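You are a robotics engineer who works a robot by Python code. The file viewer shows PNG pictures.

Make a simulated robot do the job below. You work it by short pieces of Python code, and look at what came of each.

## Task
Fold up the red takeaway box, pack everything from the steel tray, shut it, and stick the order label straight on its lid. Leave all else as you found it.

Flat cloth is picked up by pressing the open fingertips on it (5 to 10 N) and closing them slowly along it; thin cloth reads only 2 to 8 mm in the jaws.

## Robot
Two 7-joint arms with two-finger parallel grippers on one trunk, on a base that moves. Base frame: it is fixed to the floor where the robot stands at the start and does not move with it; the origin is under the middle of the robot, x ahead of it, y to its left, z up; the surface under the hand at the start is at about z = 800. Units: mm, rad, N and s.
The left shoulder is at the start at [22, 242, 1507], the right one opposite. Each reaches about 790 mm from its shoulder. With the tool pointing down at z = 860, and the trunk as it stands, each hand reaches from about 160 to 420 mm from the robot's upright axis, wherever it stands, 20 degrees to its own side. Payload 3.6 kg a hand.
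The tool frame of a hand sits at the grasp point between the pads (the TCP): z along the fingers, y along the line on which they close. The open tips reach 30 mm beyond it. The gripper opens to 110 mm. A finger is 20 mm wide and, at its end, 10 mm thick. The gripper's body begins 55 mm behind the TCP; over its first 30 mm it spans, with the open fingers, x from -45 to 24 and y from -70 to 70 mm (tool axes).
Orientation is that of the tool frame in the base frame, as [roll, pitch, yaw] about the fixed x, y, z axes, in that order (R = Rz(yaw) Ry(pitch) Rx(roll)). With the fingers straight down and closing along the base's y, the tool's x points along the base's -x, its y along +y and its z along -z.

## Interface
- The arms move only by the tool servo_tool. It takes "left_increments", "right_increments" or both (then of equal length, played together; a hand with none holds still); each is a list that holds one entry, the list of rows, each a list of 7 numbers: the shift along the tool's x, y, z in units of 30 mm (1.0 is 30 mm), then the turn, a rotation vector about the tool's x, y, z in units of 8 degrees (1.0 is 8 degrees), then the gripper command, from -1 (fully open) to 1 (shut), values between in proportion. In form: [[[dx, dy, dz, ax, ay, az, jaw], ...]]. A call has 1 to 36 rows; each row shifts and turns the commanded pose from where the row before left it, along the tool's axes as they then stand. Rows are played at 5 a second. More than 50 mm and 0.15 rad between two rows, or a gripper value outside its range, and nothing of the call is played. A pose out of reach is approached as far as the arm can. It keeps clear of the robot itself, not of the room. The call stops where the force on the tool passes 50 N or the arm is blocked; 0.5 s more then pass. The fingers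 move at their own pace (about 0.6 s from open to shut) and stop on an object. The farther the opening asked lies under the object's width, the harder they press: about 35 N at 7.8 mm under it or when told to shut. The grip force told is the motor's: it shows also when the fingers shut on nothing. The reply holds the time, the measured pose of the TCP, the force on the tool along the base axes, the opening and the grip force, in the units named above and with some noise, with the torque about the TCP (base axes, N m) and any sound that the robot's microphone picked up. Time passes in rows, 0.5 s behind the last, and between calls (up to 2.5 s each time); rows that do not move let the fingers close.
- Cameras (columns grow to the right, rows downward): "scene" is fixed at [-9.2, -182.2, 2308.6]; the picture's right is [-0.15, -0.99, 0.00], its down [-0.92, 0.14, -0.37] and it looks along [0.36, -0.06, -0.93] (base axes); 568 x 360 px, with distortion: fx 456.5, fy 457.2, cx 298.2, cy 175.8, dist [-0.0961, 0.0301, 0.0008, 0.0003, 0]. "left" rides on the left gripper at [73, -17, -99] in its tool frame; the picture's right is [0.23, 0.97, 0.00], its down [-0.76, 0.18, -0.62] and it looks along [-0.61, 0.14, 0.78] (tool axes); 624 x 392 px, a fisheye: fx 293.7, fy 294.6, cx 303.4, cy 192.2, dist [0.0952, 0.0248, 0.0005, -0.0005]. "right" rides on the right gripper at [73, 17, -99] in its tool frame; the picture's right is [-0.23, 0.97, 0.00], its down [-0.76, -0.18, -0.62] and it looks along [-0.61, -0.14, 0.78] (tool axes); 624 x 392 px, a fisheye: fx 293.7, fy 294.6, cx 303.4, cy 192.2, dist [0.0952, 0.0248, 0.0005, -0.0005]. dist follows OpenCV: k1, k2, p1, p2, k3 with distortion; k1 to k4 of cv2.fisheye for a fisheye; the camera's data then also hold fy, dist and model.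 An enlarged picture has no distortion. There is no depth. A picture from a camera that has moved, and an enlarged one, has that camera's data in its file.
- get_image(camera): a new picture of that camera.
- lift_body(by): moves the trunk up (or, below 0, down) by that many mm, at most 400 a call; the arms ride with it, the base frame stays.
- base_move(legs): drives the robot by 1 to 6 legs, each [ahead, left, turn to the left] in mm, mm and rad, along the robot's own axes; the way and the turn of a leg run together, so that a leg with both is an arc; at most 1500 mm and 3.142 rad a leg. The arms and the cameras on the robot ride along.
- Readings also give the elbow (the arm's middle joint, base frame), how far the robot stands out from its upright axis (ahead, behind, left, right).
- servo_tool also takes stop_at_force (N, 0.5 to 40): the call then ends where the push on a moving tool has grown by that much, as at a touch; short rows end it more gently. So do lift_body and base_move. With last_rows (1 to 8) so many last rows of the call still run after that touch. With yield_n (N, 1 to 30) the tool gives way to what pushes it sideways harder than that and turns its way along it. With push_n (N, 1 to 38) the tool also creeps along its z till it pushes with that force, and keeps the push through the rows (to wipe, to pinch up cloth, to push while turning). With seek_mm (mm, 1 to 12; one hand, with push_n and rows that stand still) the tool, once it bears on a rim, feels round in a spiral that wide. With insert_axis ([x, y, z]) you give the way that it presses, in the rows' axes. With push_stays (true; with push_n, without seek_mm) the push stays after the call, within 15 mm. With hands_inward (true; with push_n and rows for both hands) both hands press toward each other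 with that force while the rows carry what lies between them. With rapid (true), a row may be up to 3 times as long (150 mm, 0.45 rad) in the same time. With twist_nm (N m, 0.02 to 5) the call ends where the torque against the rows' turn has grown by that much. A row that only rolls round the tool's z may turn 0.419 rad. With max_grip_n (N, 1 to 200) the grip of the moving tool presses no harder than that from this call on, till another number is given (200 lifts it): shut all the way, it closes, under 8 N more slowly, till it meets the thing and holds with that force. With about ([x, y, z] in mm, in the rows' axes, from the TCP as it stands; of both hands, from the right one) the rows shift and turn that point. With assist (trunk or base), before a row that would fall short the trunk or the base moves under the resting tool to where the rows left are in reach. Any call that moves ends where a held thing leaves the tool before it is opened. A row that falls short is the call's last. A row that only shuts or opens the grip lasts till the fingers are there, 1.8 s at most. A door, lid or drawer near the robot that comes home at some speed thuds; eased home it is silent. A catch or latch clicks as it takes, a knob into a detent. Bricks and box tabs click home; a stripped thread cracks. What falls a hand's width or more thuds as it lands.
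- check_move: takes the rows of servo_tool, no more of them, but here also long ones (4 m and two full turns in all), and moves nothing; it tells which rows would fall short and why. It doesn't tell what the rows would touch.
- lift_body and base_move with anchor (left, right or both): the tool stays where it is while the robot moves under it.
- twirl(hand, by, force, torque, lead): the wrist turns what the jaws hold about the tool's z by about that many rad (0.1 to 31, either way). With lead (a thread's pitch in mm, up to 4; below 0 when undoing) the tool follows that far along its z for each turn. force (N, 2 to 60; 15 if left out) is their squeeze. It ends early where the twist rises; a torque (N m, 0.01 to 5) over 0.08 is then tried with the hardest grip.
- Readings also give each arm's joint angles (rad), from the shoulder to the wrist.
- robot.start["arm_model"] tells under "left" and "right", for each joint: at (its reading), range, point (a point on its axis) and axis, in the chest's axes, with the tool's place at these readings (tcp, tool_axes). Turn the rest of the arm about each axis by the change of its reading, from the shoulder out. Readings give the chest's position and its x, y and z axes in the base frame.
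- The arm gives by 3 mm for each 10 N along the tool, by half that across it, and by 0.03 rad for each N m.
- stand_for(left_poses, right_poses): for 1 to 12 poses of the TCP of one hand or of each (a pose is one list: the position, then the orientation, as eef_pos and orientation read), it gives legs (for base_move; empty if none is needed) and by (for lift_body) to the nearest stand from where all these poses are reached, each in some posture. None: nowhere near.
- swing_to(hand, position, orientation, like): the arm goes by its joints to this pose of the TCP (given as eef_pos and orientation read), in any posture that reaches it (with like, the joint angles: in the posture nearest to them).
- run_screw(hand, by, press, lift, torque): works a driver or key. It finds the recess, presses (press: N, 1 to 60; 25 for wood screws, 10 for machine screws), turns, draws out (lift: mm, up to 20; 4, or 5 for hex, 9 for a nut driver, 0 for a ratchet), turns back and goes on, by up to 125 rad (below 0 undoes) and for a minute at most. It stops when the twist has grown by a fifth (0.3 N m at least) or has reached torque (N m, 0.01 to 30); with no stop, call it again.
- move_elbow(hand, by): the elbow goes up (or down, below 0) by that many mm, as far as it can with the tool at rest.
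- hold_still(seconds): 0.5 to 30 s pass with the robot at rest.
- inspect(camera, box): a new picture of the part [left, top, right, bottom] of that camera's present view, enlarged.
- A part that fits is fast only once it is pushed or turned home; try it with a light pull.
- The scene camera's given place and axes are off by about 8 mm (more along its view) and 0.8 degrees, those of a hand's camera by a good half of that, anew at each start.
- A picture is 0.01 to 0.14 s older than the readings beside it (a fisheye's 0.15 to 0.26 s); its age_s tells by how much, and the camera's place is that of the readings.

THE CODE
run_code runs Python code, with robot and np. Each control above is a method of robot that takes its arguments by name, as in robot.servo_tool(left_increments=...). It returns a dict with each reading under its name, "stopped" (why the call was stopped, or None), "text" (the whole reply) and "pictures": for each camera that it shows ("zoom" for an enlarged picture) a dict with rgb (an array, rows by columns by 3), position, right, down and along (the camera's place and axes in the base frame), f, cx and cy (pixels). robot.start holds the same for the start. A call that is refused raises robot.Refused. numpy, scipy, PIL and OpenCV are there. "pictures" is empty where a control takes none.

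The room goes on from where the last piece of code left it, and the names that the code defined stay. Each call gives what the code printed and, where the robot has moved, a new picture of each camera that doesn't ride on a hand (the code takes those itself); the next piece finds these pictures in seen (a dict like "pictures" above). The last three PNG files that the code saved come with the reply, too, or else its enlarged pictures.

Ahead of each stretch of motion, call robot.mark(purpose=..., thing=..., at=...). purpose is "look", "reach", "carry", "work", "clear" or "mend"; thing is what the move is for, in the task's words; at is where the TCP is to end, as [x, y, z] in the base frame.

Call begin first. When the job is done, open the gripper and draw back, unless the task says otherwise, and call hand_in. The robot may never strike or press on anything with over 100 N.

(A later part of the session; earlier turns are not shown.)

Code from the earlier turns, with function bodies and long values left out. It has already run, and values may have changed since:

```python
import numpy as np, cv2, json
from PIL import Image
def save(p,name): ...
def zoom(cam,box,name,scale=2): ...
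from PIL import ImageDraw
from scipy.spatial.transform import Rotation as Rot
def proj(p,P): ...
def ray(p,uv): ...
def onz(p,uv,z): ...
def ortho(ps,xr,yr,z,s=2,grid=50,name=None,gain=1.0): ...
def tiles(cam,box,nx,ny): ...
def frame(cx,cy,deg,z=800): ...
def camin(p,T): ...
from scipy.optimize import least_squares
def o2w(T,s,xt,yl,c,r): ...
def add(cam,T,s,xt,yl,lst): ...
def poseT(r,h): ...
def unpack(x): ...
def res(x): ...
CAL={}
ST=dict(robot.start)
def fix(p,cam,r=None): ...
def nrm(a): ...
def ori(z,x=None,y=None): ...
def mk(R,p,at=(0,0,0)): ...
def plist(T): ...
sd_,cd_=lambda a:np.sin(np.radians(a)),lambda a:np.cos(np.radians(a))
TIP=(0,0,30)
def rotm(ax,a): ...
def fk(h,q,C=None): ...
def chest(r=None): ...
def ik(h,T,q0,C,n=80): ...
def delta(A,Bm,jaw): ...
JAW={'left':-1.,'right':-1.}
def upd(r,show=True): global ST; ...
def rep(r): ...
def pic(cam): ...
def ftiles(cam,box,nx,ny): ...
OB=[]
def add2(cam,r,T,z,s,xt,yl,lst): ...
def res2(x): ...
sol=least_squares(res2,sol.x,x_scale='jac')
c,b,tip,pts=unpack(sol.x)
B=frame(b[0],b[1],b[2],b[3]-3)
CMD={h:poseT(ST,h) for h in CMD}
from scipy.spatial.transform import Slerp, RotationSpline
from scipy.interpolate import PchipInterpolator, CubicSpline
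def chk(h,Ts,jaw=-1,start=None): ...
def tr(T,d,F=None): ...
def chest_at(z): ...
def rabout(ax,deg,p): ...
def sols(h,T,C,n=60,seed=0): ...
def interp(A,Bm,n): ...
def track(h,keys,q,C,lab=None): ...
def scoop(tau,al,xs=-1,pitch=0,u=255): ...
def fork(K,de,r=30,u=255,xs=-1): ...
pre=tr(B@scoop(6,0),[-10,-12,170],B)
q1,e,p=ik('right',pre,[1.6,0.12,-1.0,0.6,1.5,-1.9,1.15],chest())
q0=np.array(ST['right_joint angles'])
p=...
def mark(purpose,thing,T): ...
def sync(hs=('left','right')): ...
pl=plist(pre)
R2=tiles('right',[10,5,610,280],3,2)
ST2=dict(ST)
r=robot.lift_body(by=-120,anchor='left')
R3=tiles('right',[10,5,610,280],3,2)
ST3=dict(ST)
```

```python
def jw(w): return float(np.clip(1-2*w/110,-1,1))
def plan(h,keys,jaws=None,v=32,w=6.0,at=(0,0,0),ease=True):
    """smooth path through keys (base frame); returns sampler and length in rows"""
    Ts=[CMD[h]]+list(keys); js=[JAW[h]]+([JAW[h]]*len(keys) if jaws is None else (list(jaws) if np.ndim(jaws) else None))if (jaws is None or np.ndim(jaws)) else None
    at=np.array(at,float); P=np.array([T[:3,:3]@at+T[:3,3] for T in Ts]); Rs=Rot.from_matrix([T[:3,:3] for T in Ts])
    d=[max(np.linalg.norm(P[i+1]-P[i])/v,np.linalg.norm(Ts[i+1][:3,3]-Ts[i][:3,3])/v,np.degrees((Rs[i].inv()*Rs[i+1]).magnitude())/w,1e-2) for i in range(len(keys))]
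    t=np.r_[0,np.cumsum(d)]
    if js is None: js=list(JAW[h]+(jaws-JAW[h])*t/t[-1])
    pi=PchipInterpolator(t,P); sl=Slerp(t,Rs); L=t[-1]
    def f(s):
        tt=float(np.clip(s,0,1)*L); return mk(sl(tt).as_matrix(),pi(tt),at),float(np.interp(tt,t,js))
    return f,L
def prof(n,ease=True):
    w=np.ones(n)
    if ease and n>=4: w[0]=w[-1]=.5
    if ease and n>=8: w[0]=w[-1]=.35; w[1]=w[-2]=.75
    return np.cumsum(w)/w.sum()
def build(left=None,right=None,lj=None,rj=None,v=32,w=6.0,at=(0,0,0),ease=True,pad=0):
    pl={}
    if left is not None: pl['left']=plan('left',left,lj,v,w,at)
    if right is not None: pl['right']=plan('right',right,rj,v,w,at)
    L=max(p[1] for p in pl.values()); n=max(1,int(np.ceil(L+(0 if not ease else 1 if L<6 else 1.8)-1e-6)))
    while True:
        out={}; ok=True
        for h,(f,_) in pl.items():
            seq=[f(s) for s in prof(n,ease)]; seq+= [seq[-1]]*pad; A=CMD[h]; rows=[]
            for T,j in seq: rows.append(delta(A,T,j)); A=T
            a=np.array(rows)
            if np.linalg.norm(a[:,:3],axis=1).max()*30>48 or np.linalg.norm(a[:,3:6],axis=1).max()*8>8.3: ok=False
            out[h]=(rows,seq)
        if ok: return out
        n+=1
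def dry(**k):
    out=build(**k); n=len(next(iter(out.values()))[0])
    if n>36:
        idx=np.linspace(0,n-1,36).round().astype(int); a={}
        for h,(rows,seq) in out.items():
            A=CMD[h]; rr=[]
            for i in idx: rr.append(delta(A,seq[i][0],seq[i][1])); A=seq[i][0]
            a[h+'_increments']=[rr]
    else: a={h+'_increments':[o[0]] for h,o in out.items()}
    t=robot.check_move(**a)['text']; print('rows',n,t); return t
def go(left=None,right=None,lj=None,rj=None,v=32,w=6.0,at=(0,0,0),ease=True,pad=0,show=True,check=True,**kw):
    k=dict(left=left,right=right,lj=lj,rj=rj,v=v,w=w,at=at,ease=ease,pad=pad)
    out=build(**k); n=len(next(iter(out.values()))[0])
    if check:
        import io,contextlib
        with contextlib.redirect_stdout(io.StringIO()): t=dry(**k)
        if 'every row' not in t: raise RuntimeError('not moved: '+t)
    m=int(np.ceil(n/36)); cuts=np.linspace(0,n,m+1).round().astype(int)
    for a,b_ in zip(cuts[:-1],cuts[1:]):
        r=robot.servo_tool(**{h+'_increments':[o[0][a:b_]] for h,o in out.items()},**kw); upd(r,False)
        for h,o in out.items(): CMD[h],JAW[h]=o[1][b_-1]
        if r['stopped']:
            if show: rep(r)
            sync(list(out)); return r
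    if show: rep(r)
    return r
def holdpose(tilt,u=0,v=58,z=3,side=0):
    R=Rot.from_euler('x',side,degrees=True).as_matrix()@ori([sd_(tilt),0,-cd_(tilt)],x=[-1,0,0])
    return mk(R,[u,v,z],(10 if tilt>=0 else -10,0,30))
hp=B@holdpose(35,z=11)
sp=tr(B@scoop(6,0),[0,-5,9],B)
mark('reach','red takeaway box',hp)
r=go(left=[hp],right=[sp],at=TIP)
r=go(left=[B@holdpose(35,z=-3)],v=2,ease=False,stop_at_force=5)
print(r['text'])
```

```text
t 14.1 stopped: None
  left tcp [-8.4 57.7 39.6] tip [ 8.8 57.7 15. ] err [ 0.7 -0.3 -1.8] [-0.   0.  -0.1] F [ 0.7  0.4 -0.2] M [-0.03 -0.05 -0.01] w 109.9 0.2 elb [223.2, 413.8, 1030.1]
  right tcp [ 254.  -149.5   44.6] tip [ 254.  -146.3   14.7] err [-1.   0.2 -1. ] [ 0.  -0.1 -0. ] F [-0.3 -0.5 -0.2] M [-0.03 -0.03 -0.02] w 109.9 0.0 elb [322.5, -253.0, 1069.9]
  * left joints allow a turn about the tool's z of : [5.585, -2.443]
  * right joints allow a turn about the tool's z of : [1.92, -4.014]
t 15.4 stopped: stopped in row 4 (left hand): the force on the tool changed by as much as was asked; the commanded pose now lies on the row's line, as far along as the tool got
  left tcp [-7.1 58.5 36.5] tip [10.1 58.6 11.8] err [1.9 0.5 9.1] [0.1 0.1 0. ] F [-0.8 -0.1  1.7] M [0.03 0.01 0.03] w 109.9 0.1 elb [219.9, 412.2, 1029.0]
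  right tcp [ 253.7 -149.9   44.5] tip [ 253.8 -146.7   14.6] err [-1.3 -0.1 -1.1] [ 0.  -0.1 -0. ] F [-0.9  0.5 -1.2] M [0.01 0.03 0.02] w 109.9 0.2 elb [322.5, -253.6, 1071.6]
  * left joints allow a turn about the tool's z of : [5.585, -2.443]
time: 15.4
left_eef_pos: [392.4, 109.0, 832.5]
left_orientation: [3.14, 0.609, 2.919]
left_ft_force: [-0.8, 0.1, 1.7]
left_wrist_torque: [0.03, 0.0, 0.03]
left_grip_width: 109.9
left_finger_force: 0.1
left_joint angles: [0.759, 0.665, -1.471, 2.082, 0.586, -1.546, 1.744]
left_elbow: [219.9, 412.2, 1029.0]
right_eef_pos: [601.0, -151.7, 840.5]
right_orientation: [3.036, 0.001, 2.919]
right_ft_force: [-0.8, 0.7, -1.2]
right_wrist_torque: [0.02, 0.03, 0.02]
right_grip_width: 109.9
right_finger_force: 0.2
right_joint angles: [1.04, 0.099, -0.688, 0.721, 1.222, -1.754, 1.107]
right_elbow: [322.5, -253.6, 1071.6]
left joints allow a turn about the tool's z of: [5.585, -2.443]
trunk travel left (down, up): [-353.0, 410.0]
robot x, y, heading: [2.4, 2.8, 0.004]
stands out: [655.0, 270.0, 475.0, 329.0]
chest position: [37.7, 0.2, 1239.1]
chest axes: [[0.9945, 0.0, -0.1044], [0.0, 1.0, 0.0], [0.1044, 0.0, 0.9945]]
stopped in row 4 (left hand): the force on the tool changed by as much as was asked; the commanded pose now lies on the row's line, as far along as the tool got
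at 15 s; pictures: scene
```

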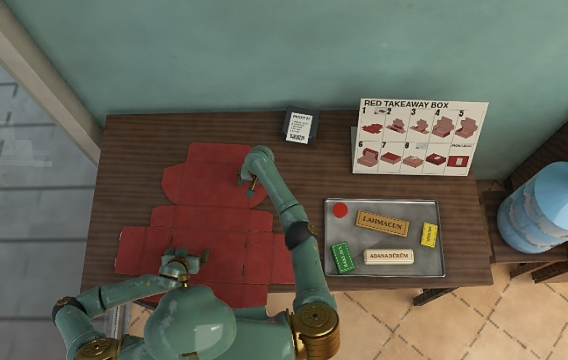

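```python
def go(left=None,right=None,lj=None,rj=None,v=32,w=6.0,at=(0,0,0),ease=True,pad=0,show=True,check=True,**kw):
    k=dict(left=left,right=right,lj=lj,rj=rj,v=v,w=w,at=at,ease=ease,pad=pad)
    out=build(**k); n=len(next(iter(out.values()))[0])
    if check:
        import io,contextlib
        with contextlib.redirect_stdout(io.StringIO()): t=dry(**k)
        if 'every row' not in t: raise RuntimeError('not moved: '+t)
    m=int(np.ceil(n/36)); cuts=np.linspace(0,n,m+1).round().astype(int)
    for a,b_ in zip(cuts[:-1],cuts[1:]):
        st={h:CMD[h] for h in out}
        r=robot.servo_tool(**{h+'_increments':[o[0][a:b_]] for h,o in out.items()},**kw); upd(r,False)
        for h,o in out.items(): CMD[h],JAW[h]=o[1][b_-1]
        if r['stopped']:
            for h,o in out.items():
                seq=[st[h]]+[s[0] for s in o[1][a:b_]]; M=poseT(ST,h)
                cand=[seq[0]]+[T for i in range(len(seq)-1) for T in interp(seq[i],seq[i+1],20)]
                CMD[h]=min(cand,key=lambda T:np.linalg.norm(T[:3,3]-M[:3,3])+50*Rot.from_matrix(T[:3,:3]@M[:3,:3].T).magnitude())
            break
    if show: rep(r)
    return r
def rep(r):
    Bi=np.linalg.inv(B)
    print('t',r.get('time'),'stopped:',r.get('stopped'))
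    for h in('left','right'):
        if h+'_eef_pos' not in r: continue
        T=Bi@poseT(r,h); Cm=Bi@CMD[h]
        print(' ',h,'tip',(T@[0,0,30,1])[:3].round(1),'err',(T[:3,3]-Cm[:3,3]).round(1),np.degrees(Rot.from_matrix(T[:3,:3]@Cm[:3,:3].T).as_rotvec()).round(1),'F',(Bi[:3,:3]@r[h+'_ft_force']).round(1),'M',(Bi[:3,:3]@r[h+'_wrist_torque']).round(2),'w',r[h+'_grip_width'],r[h+'_finger_force'],'elb',np.round(r[h+'_elbow']))
    known=('eef_pos','orientation','ft_force','wrist_torque','grip_width','finger_force','joint angles','elbow','time','trunk travel','robot x','stands out','chest','pictures','text','stopped','joints allow')
    for k,v in r.items():
        if not any(s in k for s in known) or 'mean' in k: print('  *',k,':',v)
CMD['left']=B@holdpose(35,z=6.1)
mark('work','red takeaway box',B@holdpose(35,z=0))
r=go(left=[B@holdpose(35,z=0)],v=3,ease=False,pad=2)
mark('reach','red takeaway box',tr(B@scoop(6,0),[0,-5,2],B))
r=go(right=[tr(B@scoop(6,0),[0,-5,-3],B)],v=1.5,ease=False,stop_at_force=3)
print((np.linalg.inv(B)@poseT(ST,'right')@[0,-55,30,1]),(np.linalg.inv(B)@CMD['right']@[0,-55,30,1]))
zoom('right',[60,110,260,260],'z1.png',1.6)
```

```text
t 16.5 stopped: None
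  left tip [10.  58.6 11.7] err [1.7 0.6 5.8] [-0.1 -0.4 -0. ] F [-1.6  0.9 14.6] M [ 0.04 -0.07  0.04] w 109.9 0.0 elb [ 220.  413. 1031.]
  right tip [ 252.9 -147.1   14.3] err [-2.1 -0.5 -1.4] [ 0.  -0.1 -0. ] F [ 0.3  1.1 -0.3] M [-0.    0.06 -0.02] w 109.9 0.0 elb [ 322. -254. 1072.]
  * left_mean force : [-2.58, 2.23, 16.19]
  * right_mean force : [-0.12, -0.09, 0.07]
t 17.9 stopped: stopped in row 5 (right hand): the force on the tool changed by as much as was asked; the commanded pose now lies on the row's line, as far along as the tool got
  left tip [10.4 58.6 12. ] err [1.9 0.6 6. ] [-0.  -0.7 -0.1] F [-0.9 -0.6  3.2] M [ 0.03 -0.04  0.02] w 109.9 0.0 elb [ 217.  412. 1027.]
  right tip [ 251.6 -146.6   11. ] err [-3.3  0.  -0. ] [-0.1  0.1 -0.2] F [-1.   0.1  1. ] M [-0.06  0.01 -0.06] w 109.9 0.0 elb [ 323. -254. 1073.]
[ 251.49 -201.32    5.32    1.  ] [ 255.   -201.3     5.28    1.  ]
at 18 s; pictures: scene, z1.png
```

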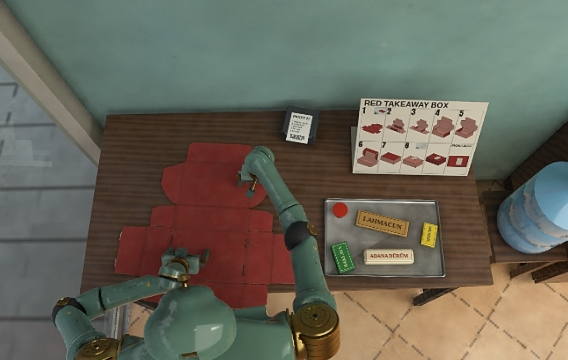

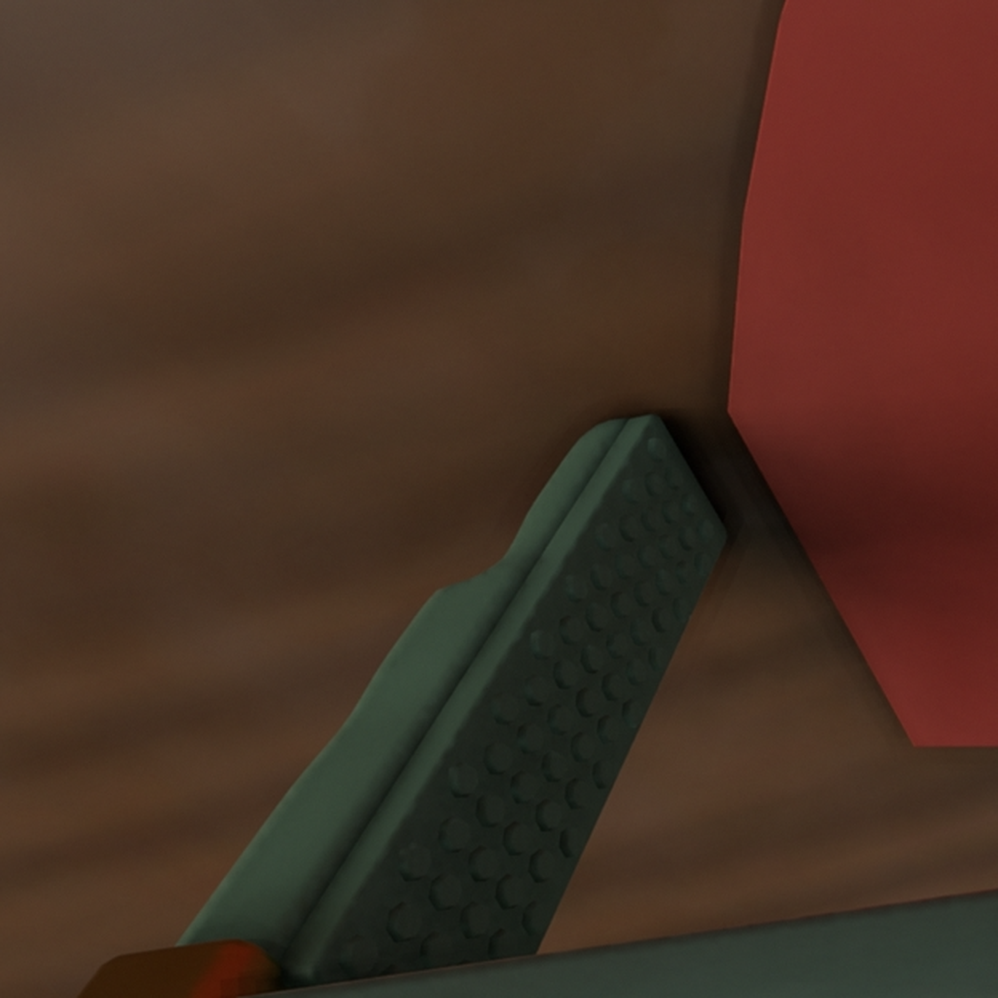

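```python
B[2,3]=800.
def press(h,n=20,rows=6):
    ax=CMD[h][:3,:3].T@[0,0,-1.]
    r=robot.servo_tool(**{h+'_increments':[[[0,0,0,0,0,0,JAW[h]]]*rows]},push_n=n,push_stays=True,insert_axis=[float(a) for a in ax]); upd(r,False); sync([h]); rep(r); return r
mark('work','red takeaway box',poseT(ST,'left'))
try: r=press('left')
except robot.Refused as e: print('refused',e)
g=robot.get_image(camera='right'); print(g.keys(), g['text'])
Rz=[fix(robot.inspect(camera='right',box=bx)['pictures']['zoom'],'right') for bx in ([100,30,330,260],[130,140,250,260])]
ortho([camin(p,B) for p in Rz],(160,330),(-230,-110),2.5,s=7,grid=10,name='o1.png',gain=1.8)
print(np.linalg.inv(B)@poseT(ST,'right')@[0,-55,30,1])
```

```text
t 19.3 stopped: None
  left tip [10.3 58.7  7.8] err [0. 0. 0.] [0. 0. 0.] F [-2.3  2.6 21.1] M [ 0.04 -0.15  0.02] w 109.9 0.1 elb [ 215.  412. 1029.]
  right tip [ 253.2 -147.2    8. ] err [-1.8 -0.7  0.9] [ 0.  -0.1 -0. ] F [ 0.3  0.2 -0.3] M [0.   0.04 0.01] w 109.9 0.0 elb [ 323. -254. 1073.]
  * left_mean force : [-1.61, 2.31, 17.5]
  * left_still pressing with : 20
  * right_mean force : [0.16, 0.06, 0.0]
dict_keys(['stopped', 'text', 'taken', 'pictures']) taken
[ 253.15 -201.94    2.17    1.  ]
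at 19 s; pictures: scene, o1.png
```

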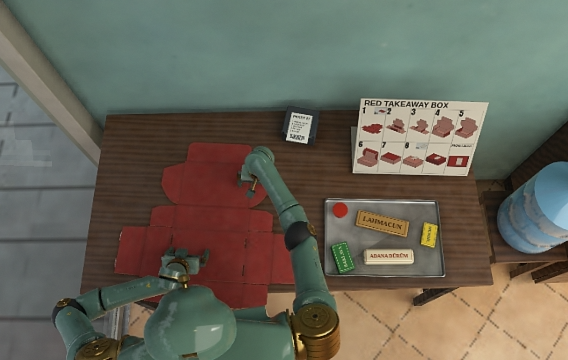

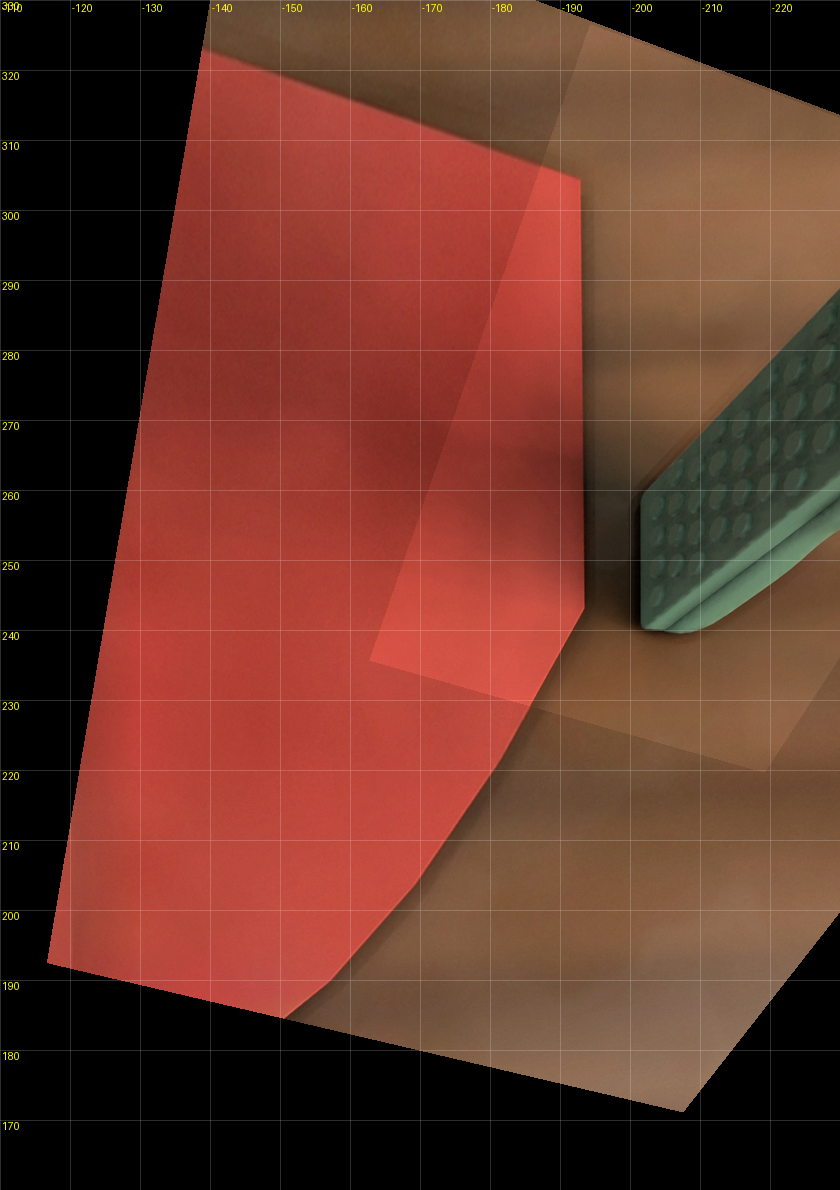

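```python
def edge(tau,al,L=69.5,u=257,v0=-120.1,z0=0.2):
    return B@mk(ori([0,sd_(tau),-cd_(tau)],x=[-1,0,0]),[u,v0-L*cd_(al),z0+L*sd_(al)],(0,-55,30))
EDGE=(0,-55,30)
mark('work','red takeaway box',edge(6,0))
r=go(right=[edge(6,0,L=77,z0=-0.2),edge(6,0,z0=-0.2)],v=2.5,at=EDGE,ease=False,pad=3)
print(np.linalg.inv(B)@poseT(ST,'right')@[0,-55,30,1])
zoom('right',[120,120,260,260],'z1.png',1.4)
```

```text
t 21.0 stopped: None
  left tip [10.3 58.6  7.8] err [ 0.  -0.1  0. ] [0. 0. 0.] F [-2.7  3.6 20.9] M [ 0.03 -0.12 -0.03] w 109.9 0.2 elb [ 215.  412. 1029.]
  right tip [ 255.7 -139.1    5.5] err [-1.4 -3.8  0. ] [-0.7 -0.1 -0. ] F [ 0.6 -5.7  2.2] M [-0.31 -0.03  0.07] w 109.9 0.0 elb [ 329. -238. 1079.]
  * left_mean force : [-2.11, 4.09, 20.46]
  * left_still pressing with : 20
  * right_mean force : [-0.35, -6.08, 2.18]
[ 255.63 -193.85    0.44    1.  ]
at 21 s; pictures: scene, z1.png
```

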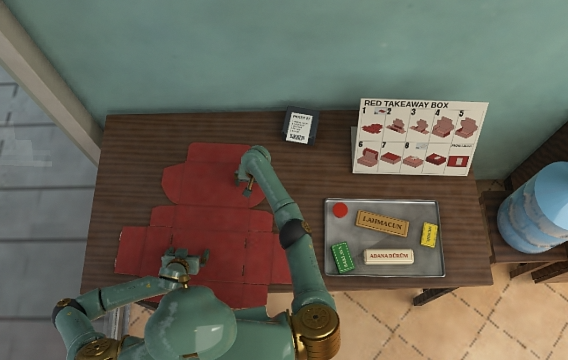

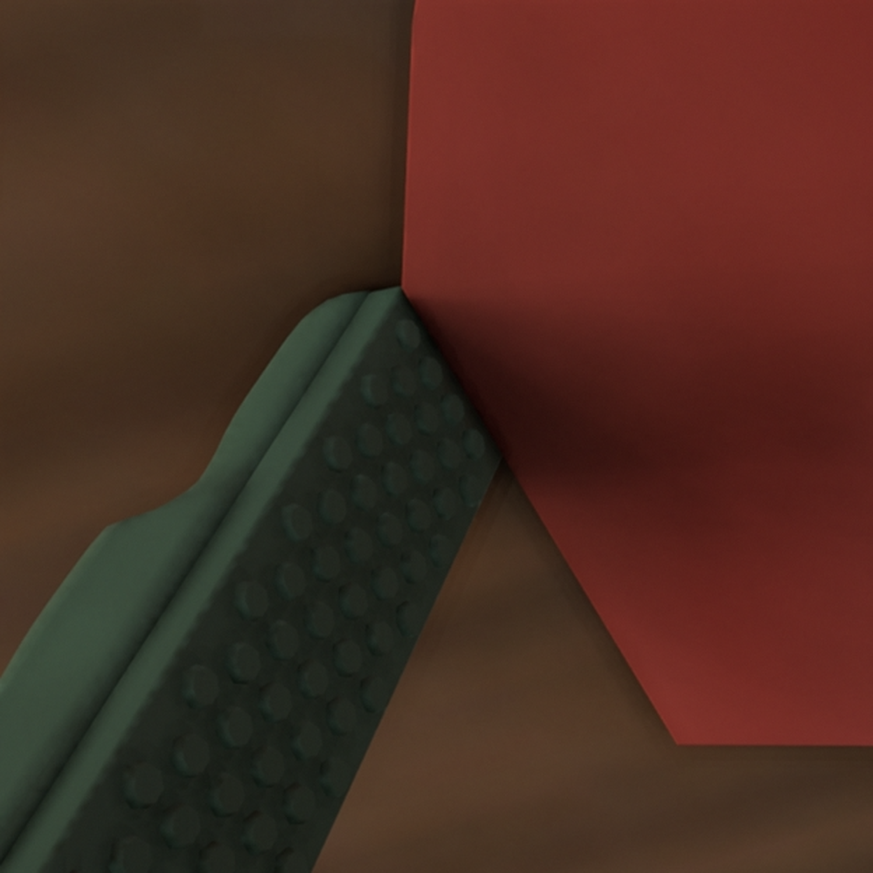

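```python
mark('work','red takeaway box',edge(30,55))
r=go(right=[edge(6+a*.3,a,L=69.3) for a in (4,8,14,20,26)],v=6,at=EDGE,ease=False,pad=3)
print(np.linalg.inv(B)@poseT(ST,'right')@[0,-55,30,1])
zoom('right',[80,30,420,290],'z1.png',1.4)
zoom('scene',[215,140,305,220],'z2.png',1.6)
```

```text
t 23.1 stopped: None
  left tip [10.5 58.9  7.8] err [0.2 0.1 0. ] [ 0.  -0.1  0.2] F [-2.7  2.1 20.9] M [ 0.01 -0.12  0.05] w 109.8 0.0 elb [ 217.  412. 1026.]
  right tip [ 255.4 -130.2   43.7] err [-1.8 -1.2 -0. ] [-0.  -0.2 -0.2] F [ 0.   0.4 -1.1] M [0.   0.   0.02] w 109.9 0.1 elb [ 322. -266. 1063.]
  * left_mean force : [-1.75, 2.67, 20.71]
  * left_still pressing with : 20
  * right_mean force : [0.14, 0.11, 0.24]
[ 255.27 -183.6    30.56    1.  ]
at 23 s; pictures: scene, z1.png, z2.png
```

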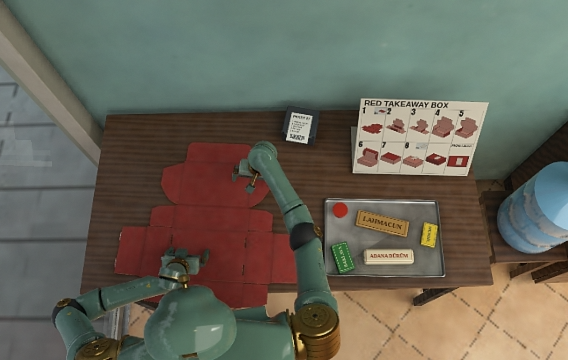

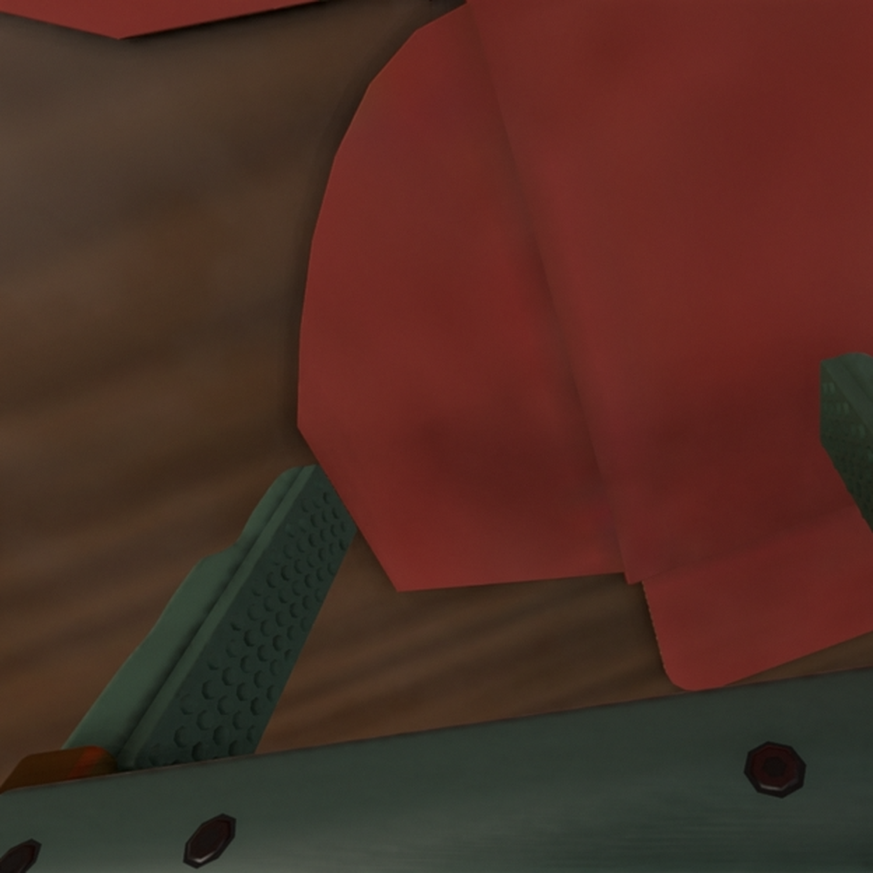

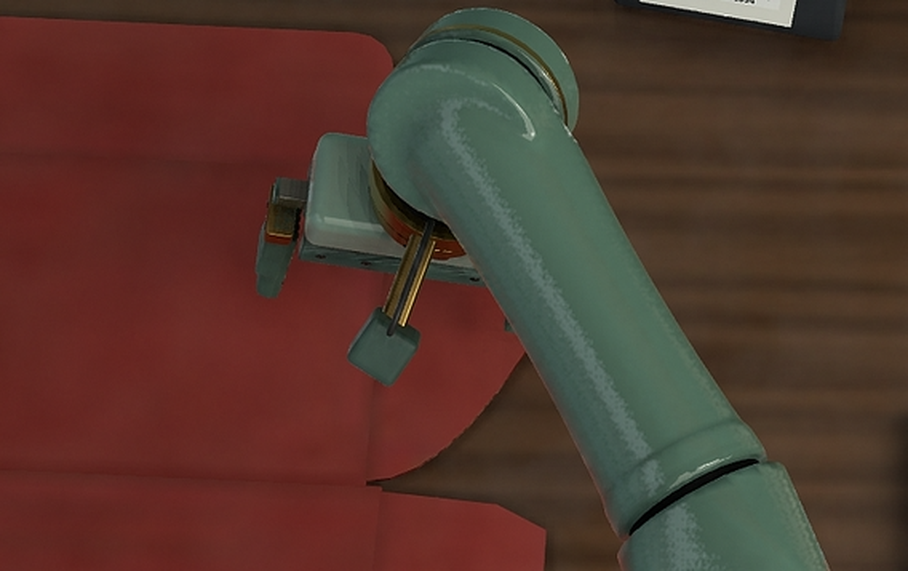

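```python
Bold=B.copy(); Bold[2,3]=b[3]-3
add2('right',ST2,Bold,3,3,440,180,[('lf',1,171,312),('lf',-1,907,307),('d2',-1,1127,404),('d1',-1,1128,592),('eb1',-1,1181,871),('eb2',-1,1105,834)])
add2('right',ST3,Bold,3,4,400,60,[('lf',-1,723,243.5),('d2',-1,1018,372),('d1',-1,1019,623),('eb1',-1,1089,997),('eb2',-1,986,948)])
def res3(x):
    r_=res2(x); c,b,tip,pts=unpack(x); r_[-1]=(b[3]-802.5)/.5; r_[-2]=(tip[1]-30)/1.0; return r_
sol=least_squares(res3,sol.x,x_scale='jac'); c,b,tip,pts=unpack(sol.x)
print('rms',np.sqrt(np.mean(sol.fun**2)))
for k in c: print(k,c[k][0],np.degrees(c[k][1]))
print(b,tip); print(pts)
print([(o[0],o[2],o[3],round(float(np.linalg.norm(sol.fun[3*i:3*i+3])),1)) for i,o in enumerate(OB) if np.linalg.norm(sol.fun[3*i:3*i+3])>2])
```

```text
rms 0.8361440690401873
left [ 3.97  4.52 -8.73] [0.18 1.   0.56]
right [-2.67  2.25  6.25] [-0.67  0.34 -0.6 ]
scene [ 9.56 -1.42  4.03] [-0.6  -0.87 -0.74]
[385.69  50.55 -12.46 802.04] [ 9.53 28.02]
{'s1': array([ 63.67, 127.  ]), 's2': array([ 28.11, 127.1 ]), 'ib': array([ 80.91, 304.86]), 'ob': array([ 88.07, 217.71]), 'eb1': array([151.3 , 213.01]), 'eb2': array([163.41, 187.88]), 'fw': array([-169.3 ,  131.17]), 'd1': array([243.75, 196.08]), 'd2': array([306.24, 196.18]), 'lf': array([338.65, 122.9 ])}
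[('right', 's2', -1, 2.3), ('right', 's3', -1, 2.4), ('right', 's4', -1, 2.3), ('right', 'ib', -1, 2.1), ('left', 's3', -1, 2.5), ('right', 's1', -1, 2.2), ('right', 's2', -1, 2.3), ('right', 'ib', -1, 2.0), ('right', 'ob', -1, 4.4), ('right', 'eb1', -1, 2.7), ('right', 'eb2', -1, 2.6)]
at 23 s; pictures: none, as the robot has not moved
```

```python
for k in c: CAL[k]=(c[k][0],Rot.from_rotvec(c[k][1]).as_matrix())
B=frame(b[0],b[1],b[2],800.)
HZ=1.3; UK=85.5; UL=169.0; UT=338.7; VS=133.2; VE=130.8; VD=123.0
def panels(a):
    g=lambda k:a.get(k,0.)
    I=np.eye(4); P={}
    def put(n,T,pl): P[n]=np.array([(T@[u,v,HZ,1])[:3] for u,v in pl])
    put('base',I,[(-UK,-VS),(UK,-VS),(UK,VS),(-UK,VS)])
    TK=rabout([0,-1,0],g('K'),[UK,0,HZ]); TF=rabout([0,1,0],g('F'),[-UK,0,HZ]); TL=TK@rabout([0,-1,0],g('L'),[UL,0,HZ])
    put('back',TK,[(UK,-VE),(UL,-VE),(UL,VE),(UK,VE)]); put('front',TF,[(-UK,-VE),(-169.3,-VE),(-169.3,VE),(-UK,VE)])
    put('lid',TL,[(UL,-VD),(UT,-VD),(UT,VD),(UL,VD)])
    put('tuck',TL@rabout([0,-1,0],g('T'),[UT,0,HZ]),[(UT,-117.5),(392,-117.5),(408,-111),(415,-94),(415,94),(408,111),(392,117.5),(UT,117.5)])
    for s,n in((1,'l'),(-1,'r')):
        put('dust'+n,TL@rabout([s,0,0],g('D'+n),[0,s*VD,HZ]),[(u,s*v) for u,v in[(171.5,VD),(173.5,134),(180,147),(190,159),(204,171),(222,184),(243.7,196.1),(306.2,196.1),(332,VD)]])
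        for sg,T,m in((1,TK,'b'),(-1,TF,'f')):
            put('ear'+m+n,T@rabout([s,0,0],g('E'+m+n),[0,s*VE,HZ]),[(sg*u,s*v) for u,v in[(89.5,VE),(89.5,209),(93.5,213),(151.3,213),(163.4,188),(167,VE)]])
        TS=rabout([s,0,0],g('S'+n),[0,s*VS,HZ]); T1=TS@rabout([s,0,0],g('I'+n)/2,[0,s*217.7,HZ]); T2=T1@rabout([s,0,0],g('I'+n)/2,[0,s*223.5,HZ])
        put('side'+n,TS,[(-88,s*VS),(88,s*VS),(88,s*217.7),(-88,s*217.7)])
        put('inner'+n,T2,[(u,s*v) for u,v in[(-84,223.5),(84,223.5),(81,304.9),(62,304.9),(61,307.7),(31,307.7),(30,304.9),(-30,304.9),(-31,307.7),(-61,307.7),(-62,304.9),(-81,304.9)]])
        for sg in(1,-1): put('slot%s%d'%(n,sg),I,[(sg*28.1,s*124.8),(sg*63.7,s*124.8),(sg*63.7,s*129.2),(sg*28.1,s*129.2)])
    return P
ANG={}
def overlay(p,a,name,scale=2,only=None,gain=1.5,Bf=None,extra=()):
    Bf=B if Bf is None else Bf
    im=Image.fromarray(np.clip(p['rgb']*gain,0,255).astype(np.uint8)); im=im.resize((int(im.width*scale),int(im.height*scale)),Image.LANCZOS); dr=ImageDraw.Draw(im)
    q=camin(p,Bf)
    for aa,col in [(a,(0,255,255))]+list(zip(extra,[(255,255,0),(0,255,0),(255,255,255)])):
      for n,pl in panels(aa).items():
        if only and not any(n.startswith(o) for o in only): continue
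        pl=np.vstack([pl,pl[:1]]); pp=np.vstack([np.linspace(pl[i],pl[i+1],10) for i in range(len(pl)-1)])
        ok=((pp-q['position'])@q['along'])>15; uv=(proj(q,pp)+.5)*scale
        for i in range(len(pp)-1):
            if ok[i] and ok[i+1] and np.abs(uv[i:i+2]).max()<6000: dr.line([*uv[i],*uv[i+1]],fill=col)
    im.save(name); return im
def zp(cam,box): return fix(robot.inspect(camera=cam,box=box)['pictures']['zoom'],cam)
pz=zp('right',[80,10,440,290])
overlay(pz,{'Dr':20,'K':2},'z1.png',2,extra=[{'Dr':12,'K':6}],only=['dust','lid','tuck','earb'])
overlay(zp('scene',[110,135,310,315]),{'Dr':20,'K':2},'z2.png',2.4)
overlay(pic('left'),{'Dr':20,'K':2},'z3.png',2.2)
```

```text
at 23 s; pictures: z1.png, z2.png, z3.png
```

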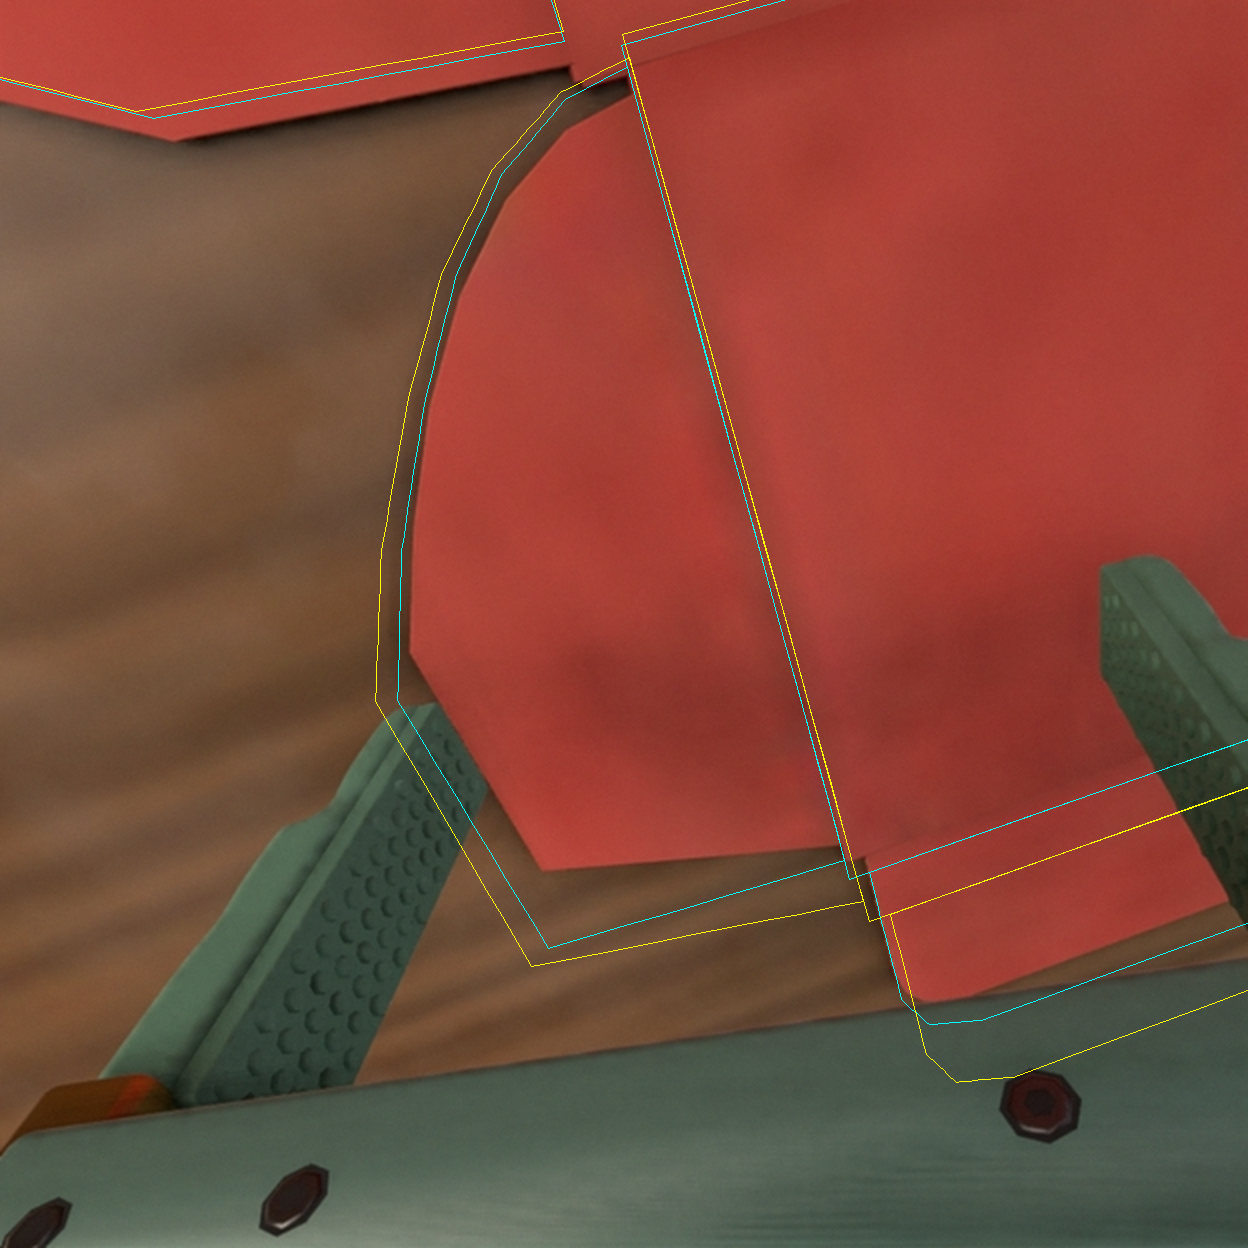

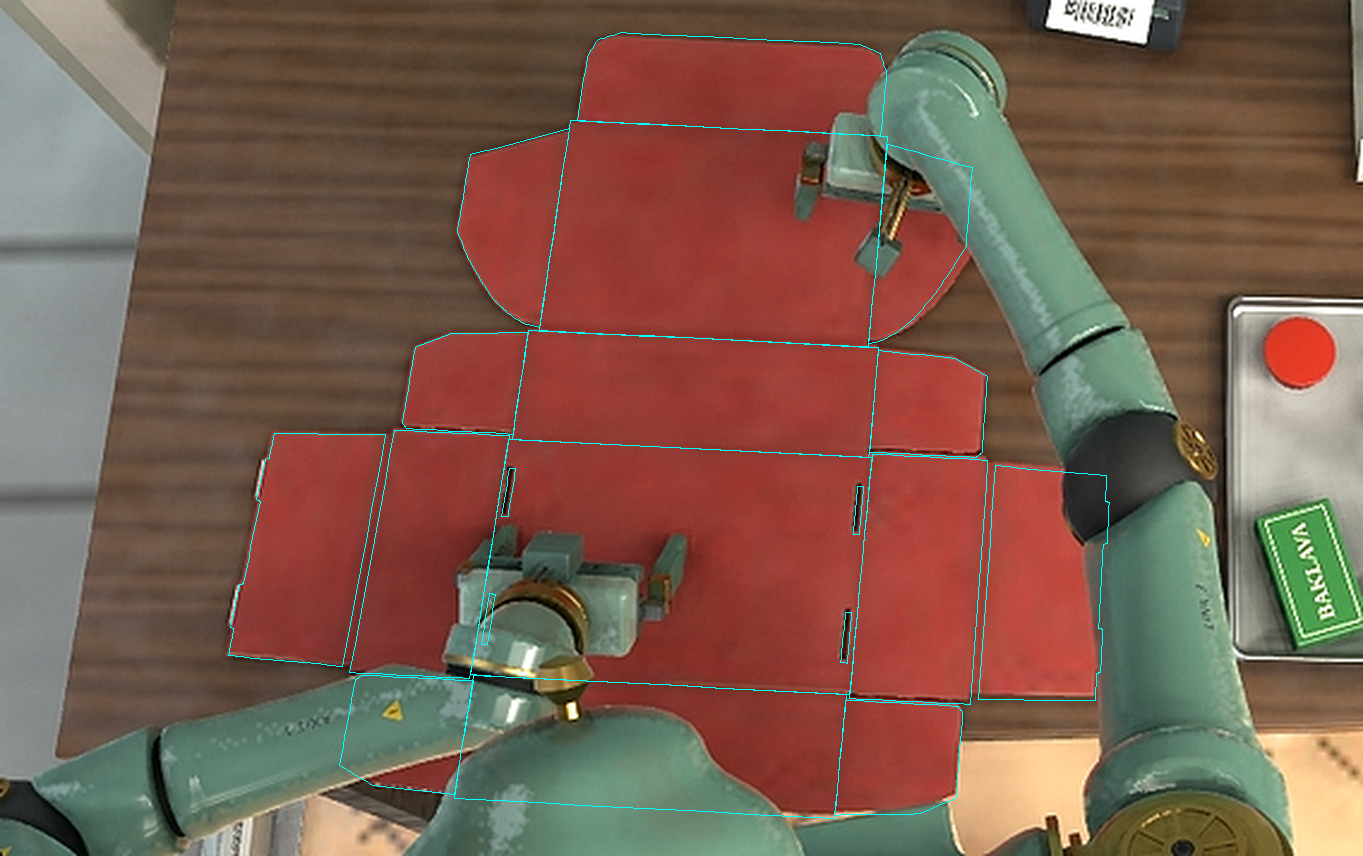

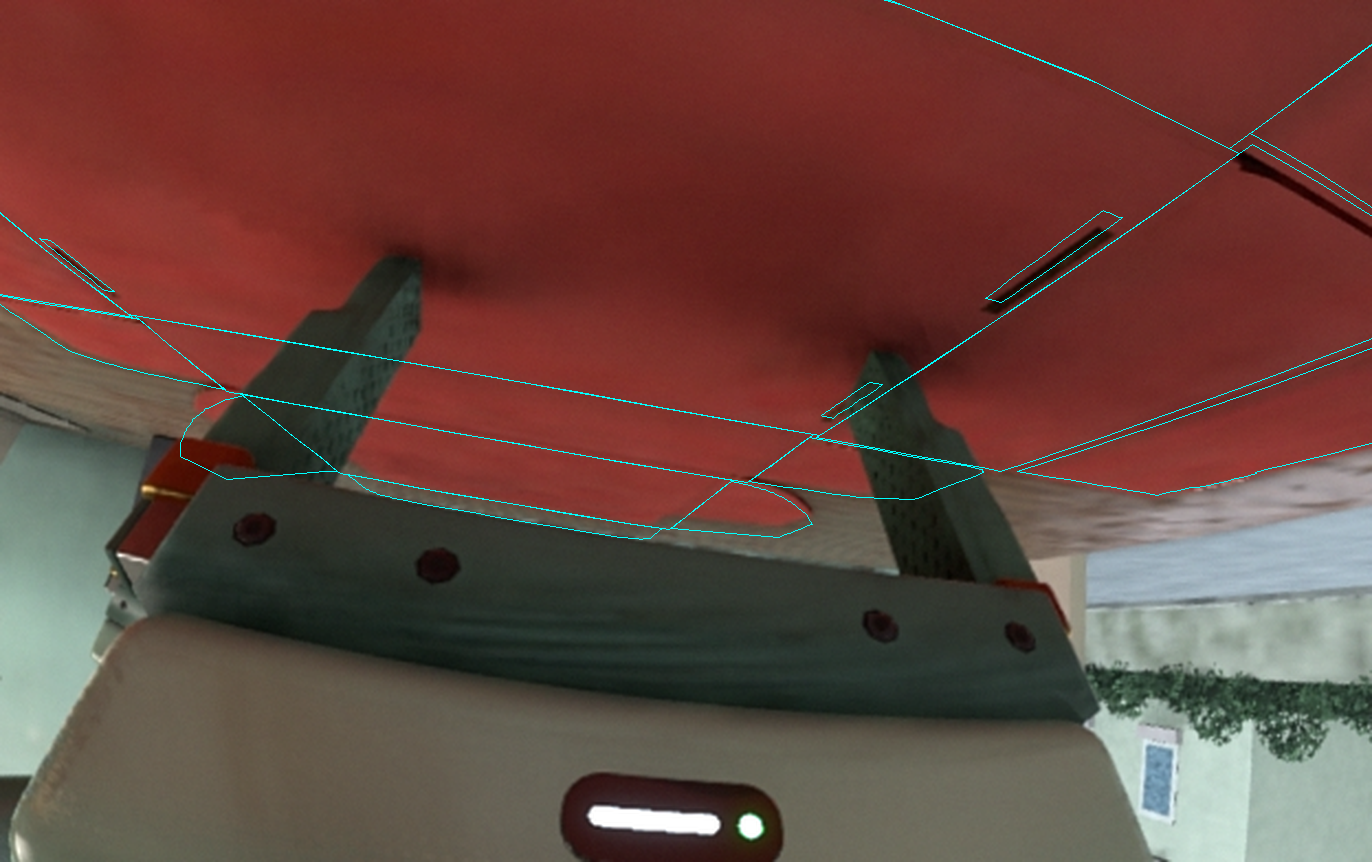

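```python
def fitang(obsl,free,a0,shift=1.5,Bf=None,pose=False):
    """obsl: list of (picture, scale, [(panel,index,col,row)])"""
    Bf=B if Bf is None else Bf
    def f(x):
        a={**a0,**dict(zip(free,x))}; P=panels(a); out=[]; k=len(free)
        Bx=Bf@frame(x[-3],x[-2],x[-1],0) if pose else Bf
        for i,(p,s,l) in enumerate(obsl):
            q=camin(p,Bx); q['position']=q['position']+x[k+3*i:k+3*i+3]
            for n,j,c_,r_ in l:
                d=np.linalg.norm(P[n][j]-q['position'])
                out+=list((proj(q,P[n][j])-(np.array([c_,r_])/s-.5))/q['f']*d/.5)
            out+=list(x[k+3*i:k+3*i+3]/shift)
        if pose: out+=list(x[-3:]/[20,20,10])
        return np.array(out)
    s_=least_squares(f,np.r_[[a0.get(k,0.) for k in free],np.zeros(3*len(obsl)+3*pose)]+1e-3)
    sd=np.sqrt(np.diag(np.linalg.pinv(s_.jac.T@s_.jac)))
    print({k:(round(v,1),round(e,1)) for k,v,e in zip(free,s_.x,sd)},'rest',s_.x[len(free):].round(1),'rms',np.sqrt(np.mean(s_.fun**2)).round(2))
    return {**a0,**dict(zip(free,s_.x))},(Bf@frame(*s_.x[-3:],0) if pose else Bf)
fitang([(pz,2,[('dustr',6,411,652),('dustr',7,541,869),('lid',1,843,862),('earbr',4,175,141),('dustr',0,632,95),('earbr',5,570,66)])],['Dr','K'],{})
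zoom('right',[150,140,230,230],'z1.png',1.4)
```

```text
{'Dr': (np.float64(0.9), np.float64(0.7)), 'K': (np.float64(-0.4), np.float64(0.3))} rest [-2.6 -0.2 -0.4] rms 0.84
at 23 s; pictures: z1.png
```

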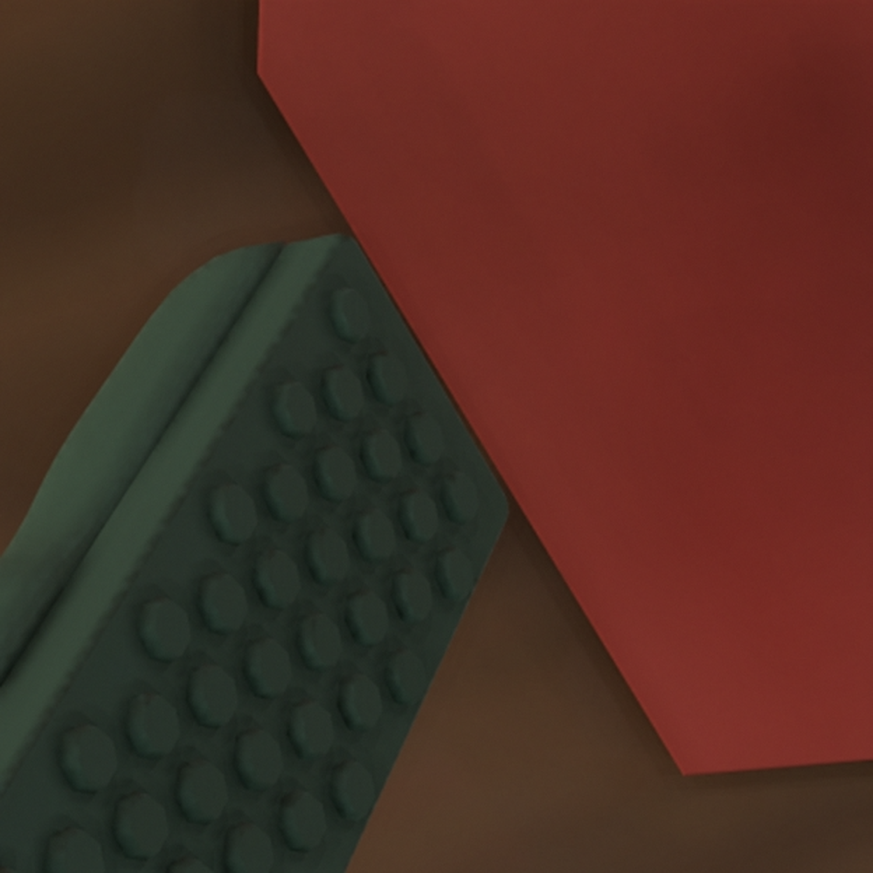

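```python
mark('mend','red takeaway box',edge(4,0,L=61))
r=press('left',30,rows=4)
r=go(right=[edge(7,0,L=78.5,z0=14),edge(4,0,L=78.5,z0=3)],v=12,at=EDGE)
r=go(right=[edge(4,0,L=77.5,z0=-.8),edge(4,0,L=72,z0=-1.0),edge(4,0,L=62,z0=-1.0)],v=3,at=EDGE,ease=False,pad=3)
print(np.linalg.inv(B)@poseT(ST,'right')@[0,-55,30,1])
zoom('right',[150,140,230,230],'z1.png',1.2)
overlay(zp('scene',[110,135,310,315]),{},'z2.png',2)
```

```text
t 24.1 stopped: None
  left tip [ 9.8 58.   7.4] err [0. 0. 0.] [0. 0. 0.] F [-3.8  3.2 29.6] M [ 0.01 -0.15  0.09] w 109.8 0.1 elb [ 213.  411. 1027.]
  right tip [ 255.1 -131.4   43.9] err [-2.3 -1.2  0.2] [-0.  -0.2 -0.2] F [-0.5 -0.3 -0.1] M [ 0.01 -0.02 -0.01] w 109.9 0.0 elb [ 319. -267. 1068.]
  * left_mean force : [-2.65, 3.8, 27.42]
  * left_still pressing with : 30
  * right_mean force : [0.24, 0.12, 0.0]
t 26.1 stopped: None
  left tip [ 9.8 58.   7.4] err [0. 0. 0.] [0. 0. 0.] F [-3.7  3.2 29.2] M [ 0.03 -0.17  0.06] w 109.8 0.0 elb [ 213.  411. 1027.]
  right tip [ 255.9 -143.8    6.7] err [-1.2 -0.  -0.2] [-0.  -0.1 -0.2] F [ 0.3  0.4 -0.4] M [ 0.01  0.02 -0.02] w 109.9 0.0 elb [ 329. -240. 1082.]
  * left_still pressing with : 30
t 28.2 stopped: None
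  left tip [10.1 58.3  7.5] err [0.3 0.3 0.1] [-0.1  0.1  0.2] F [-3.6  6.5 29.8] M [-0.02 -0.21  0.25] w 109.8 0.1 elb [ 213.  411. 1027.]
  right tip [ 257.4 -136.4    1.9] err [ 0.3 -8.3 -0.9] [-1.5 -0.2  0.1] F [  2.6 -12.8   2.4] M [-0.51 -0.03  0.18] w 109.9 0.2 elb [ 334. -215. 1096.]
  * left_mean force : [-2.45, 6.57, 30.0]
  * left_still pressing with : 30
  * right_mean force : [-0.76, -12.84, 3.22]
[ 257.51 -191.31   -0.47    1.  ]
at 28 s; pictures: scene, z1.png, z2.png
```

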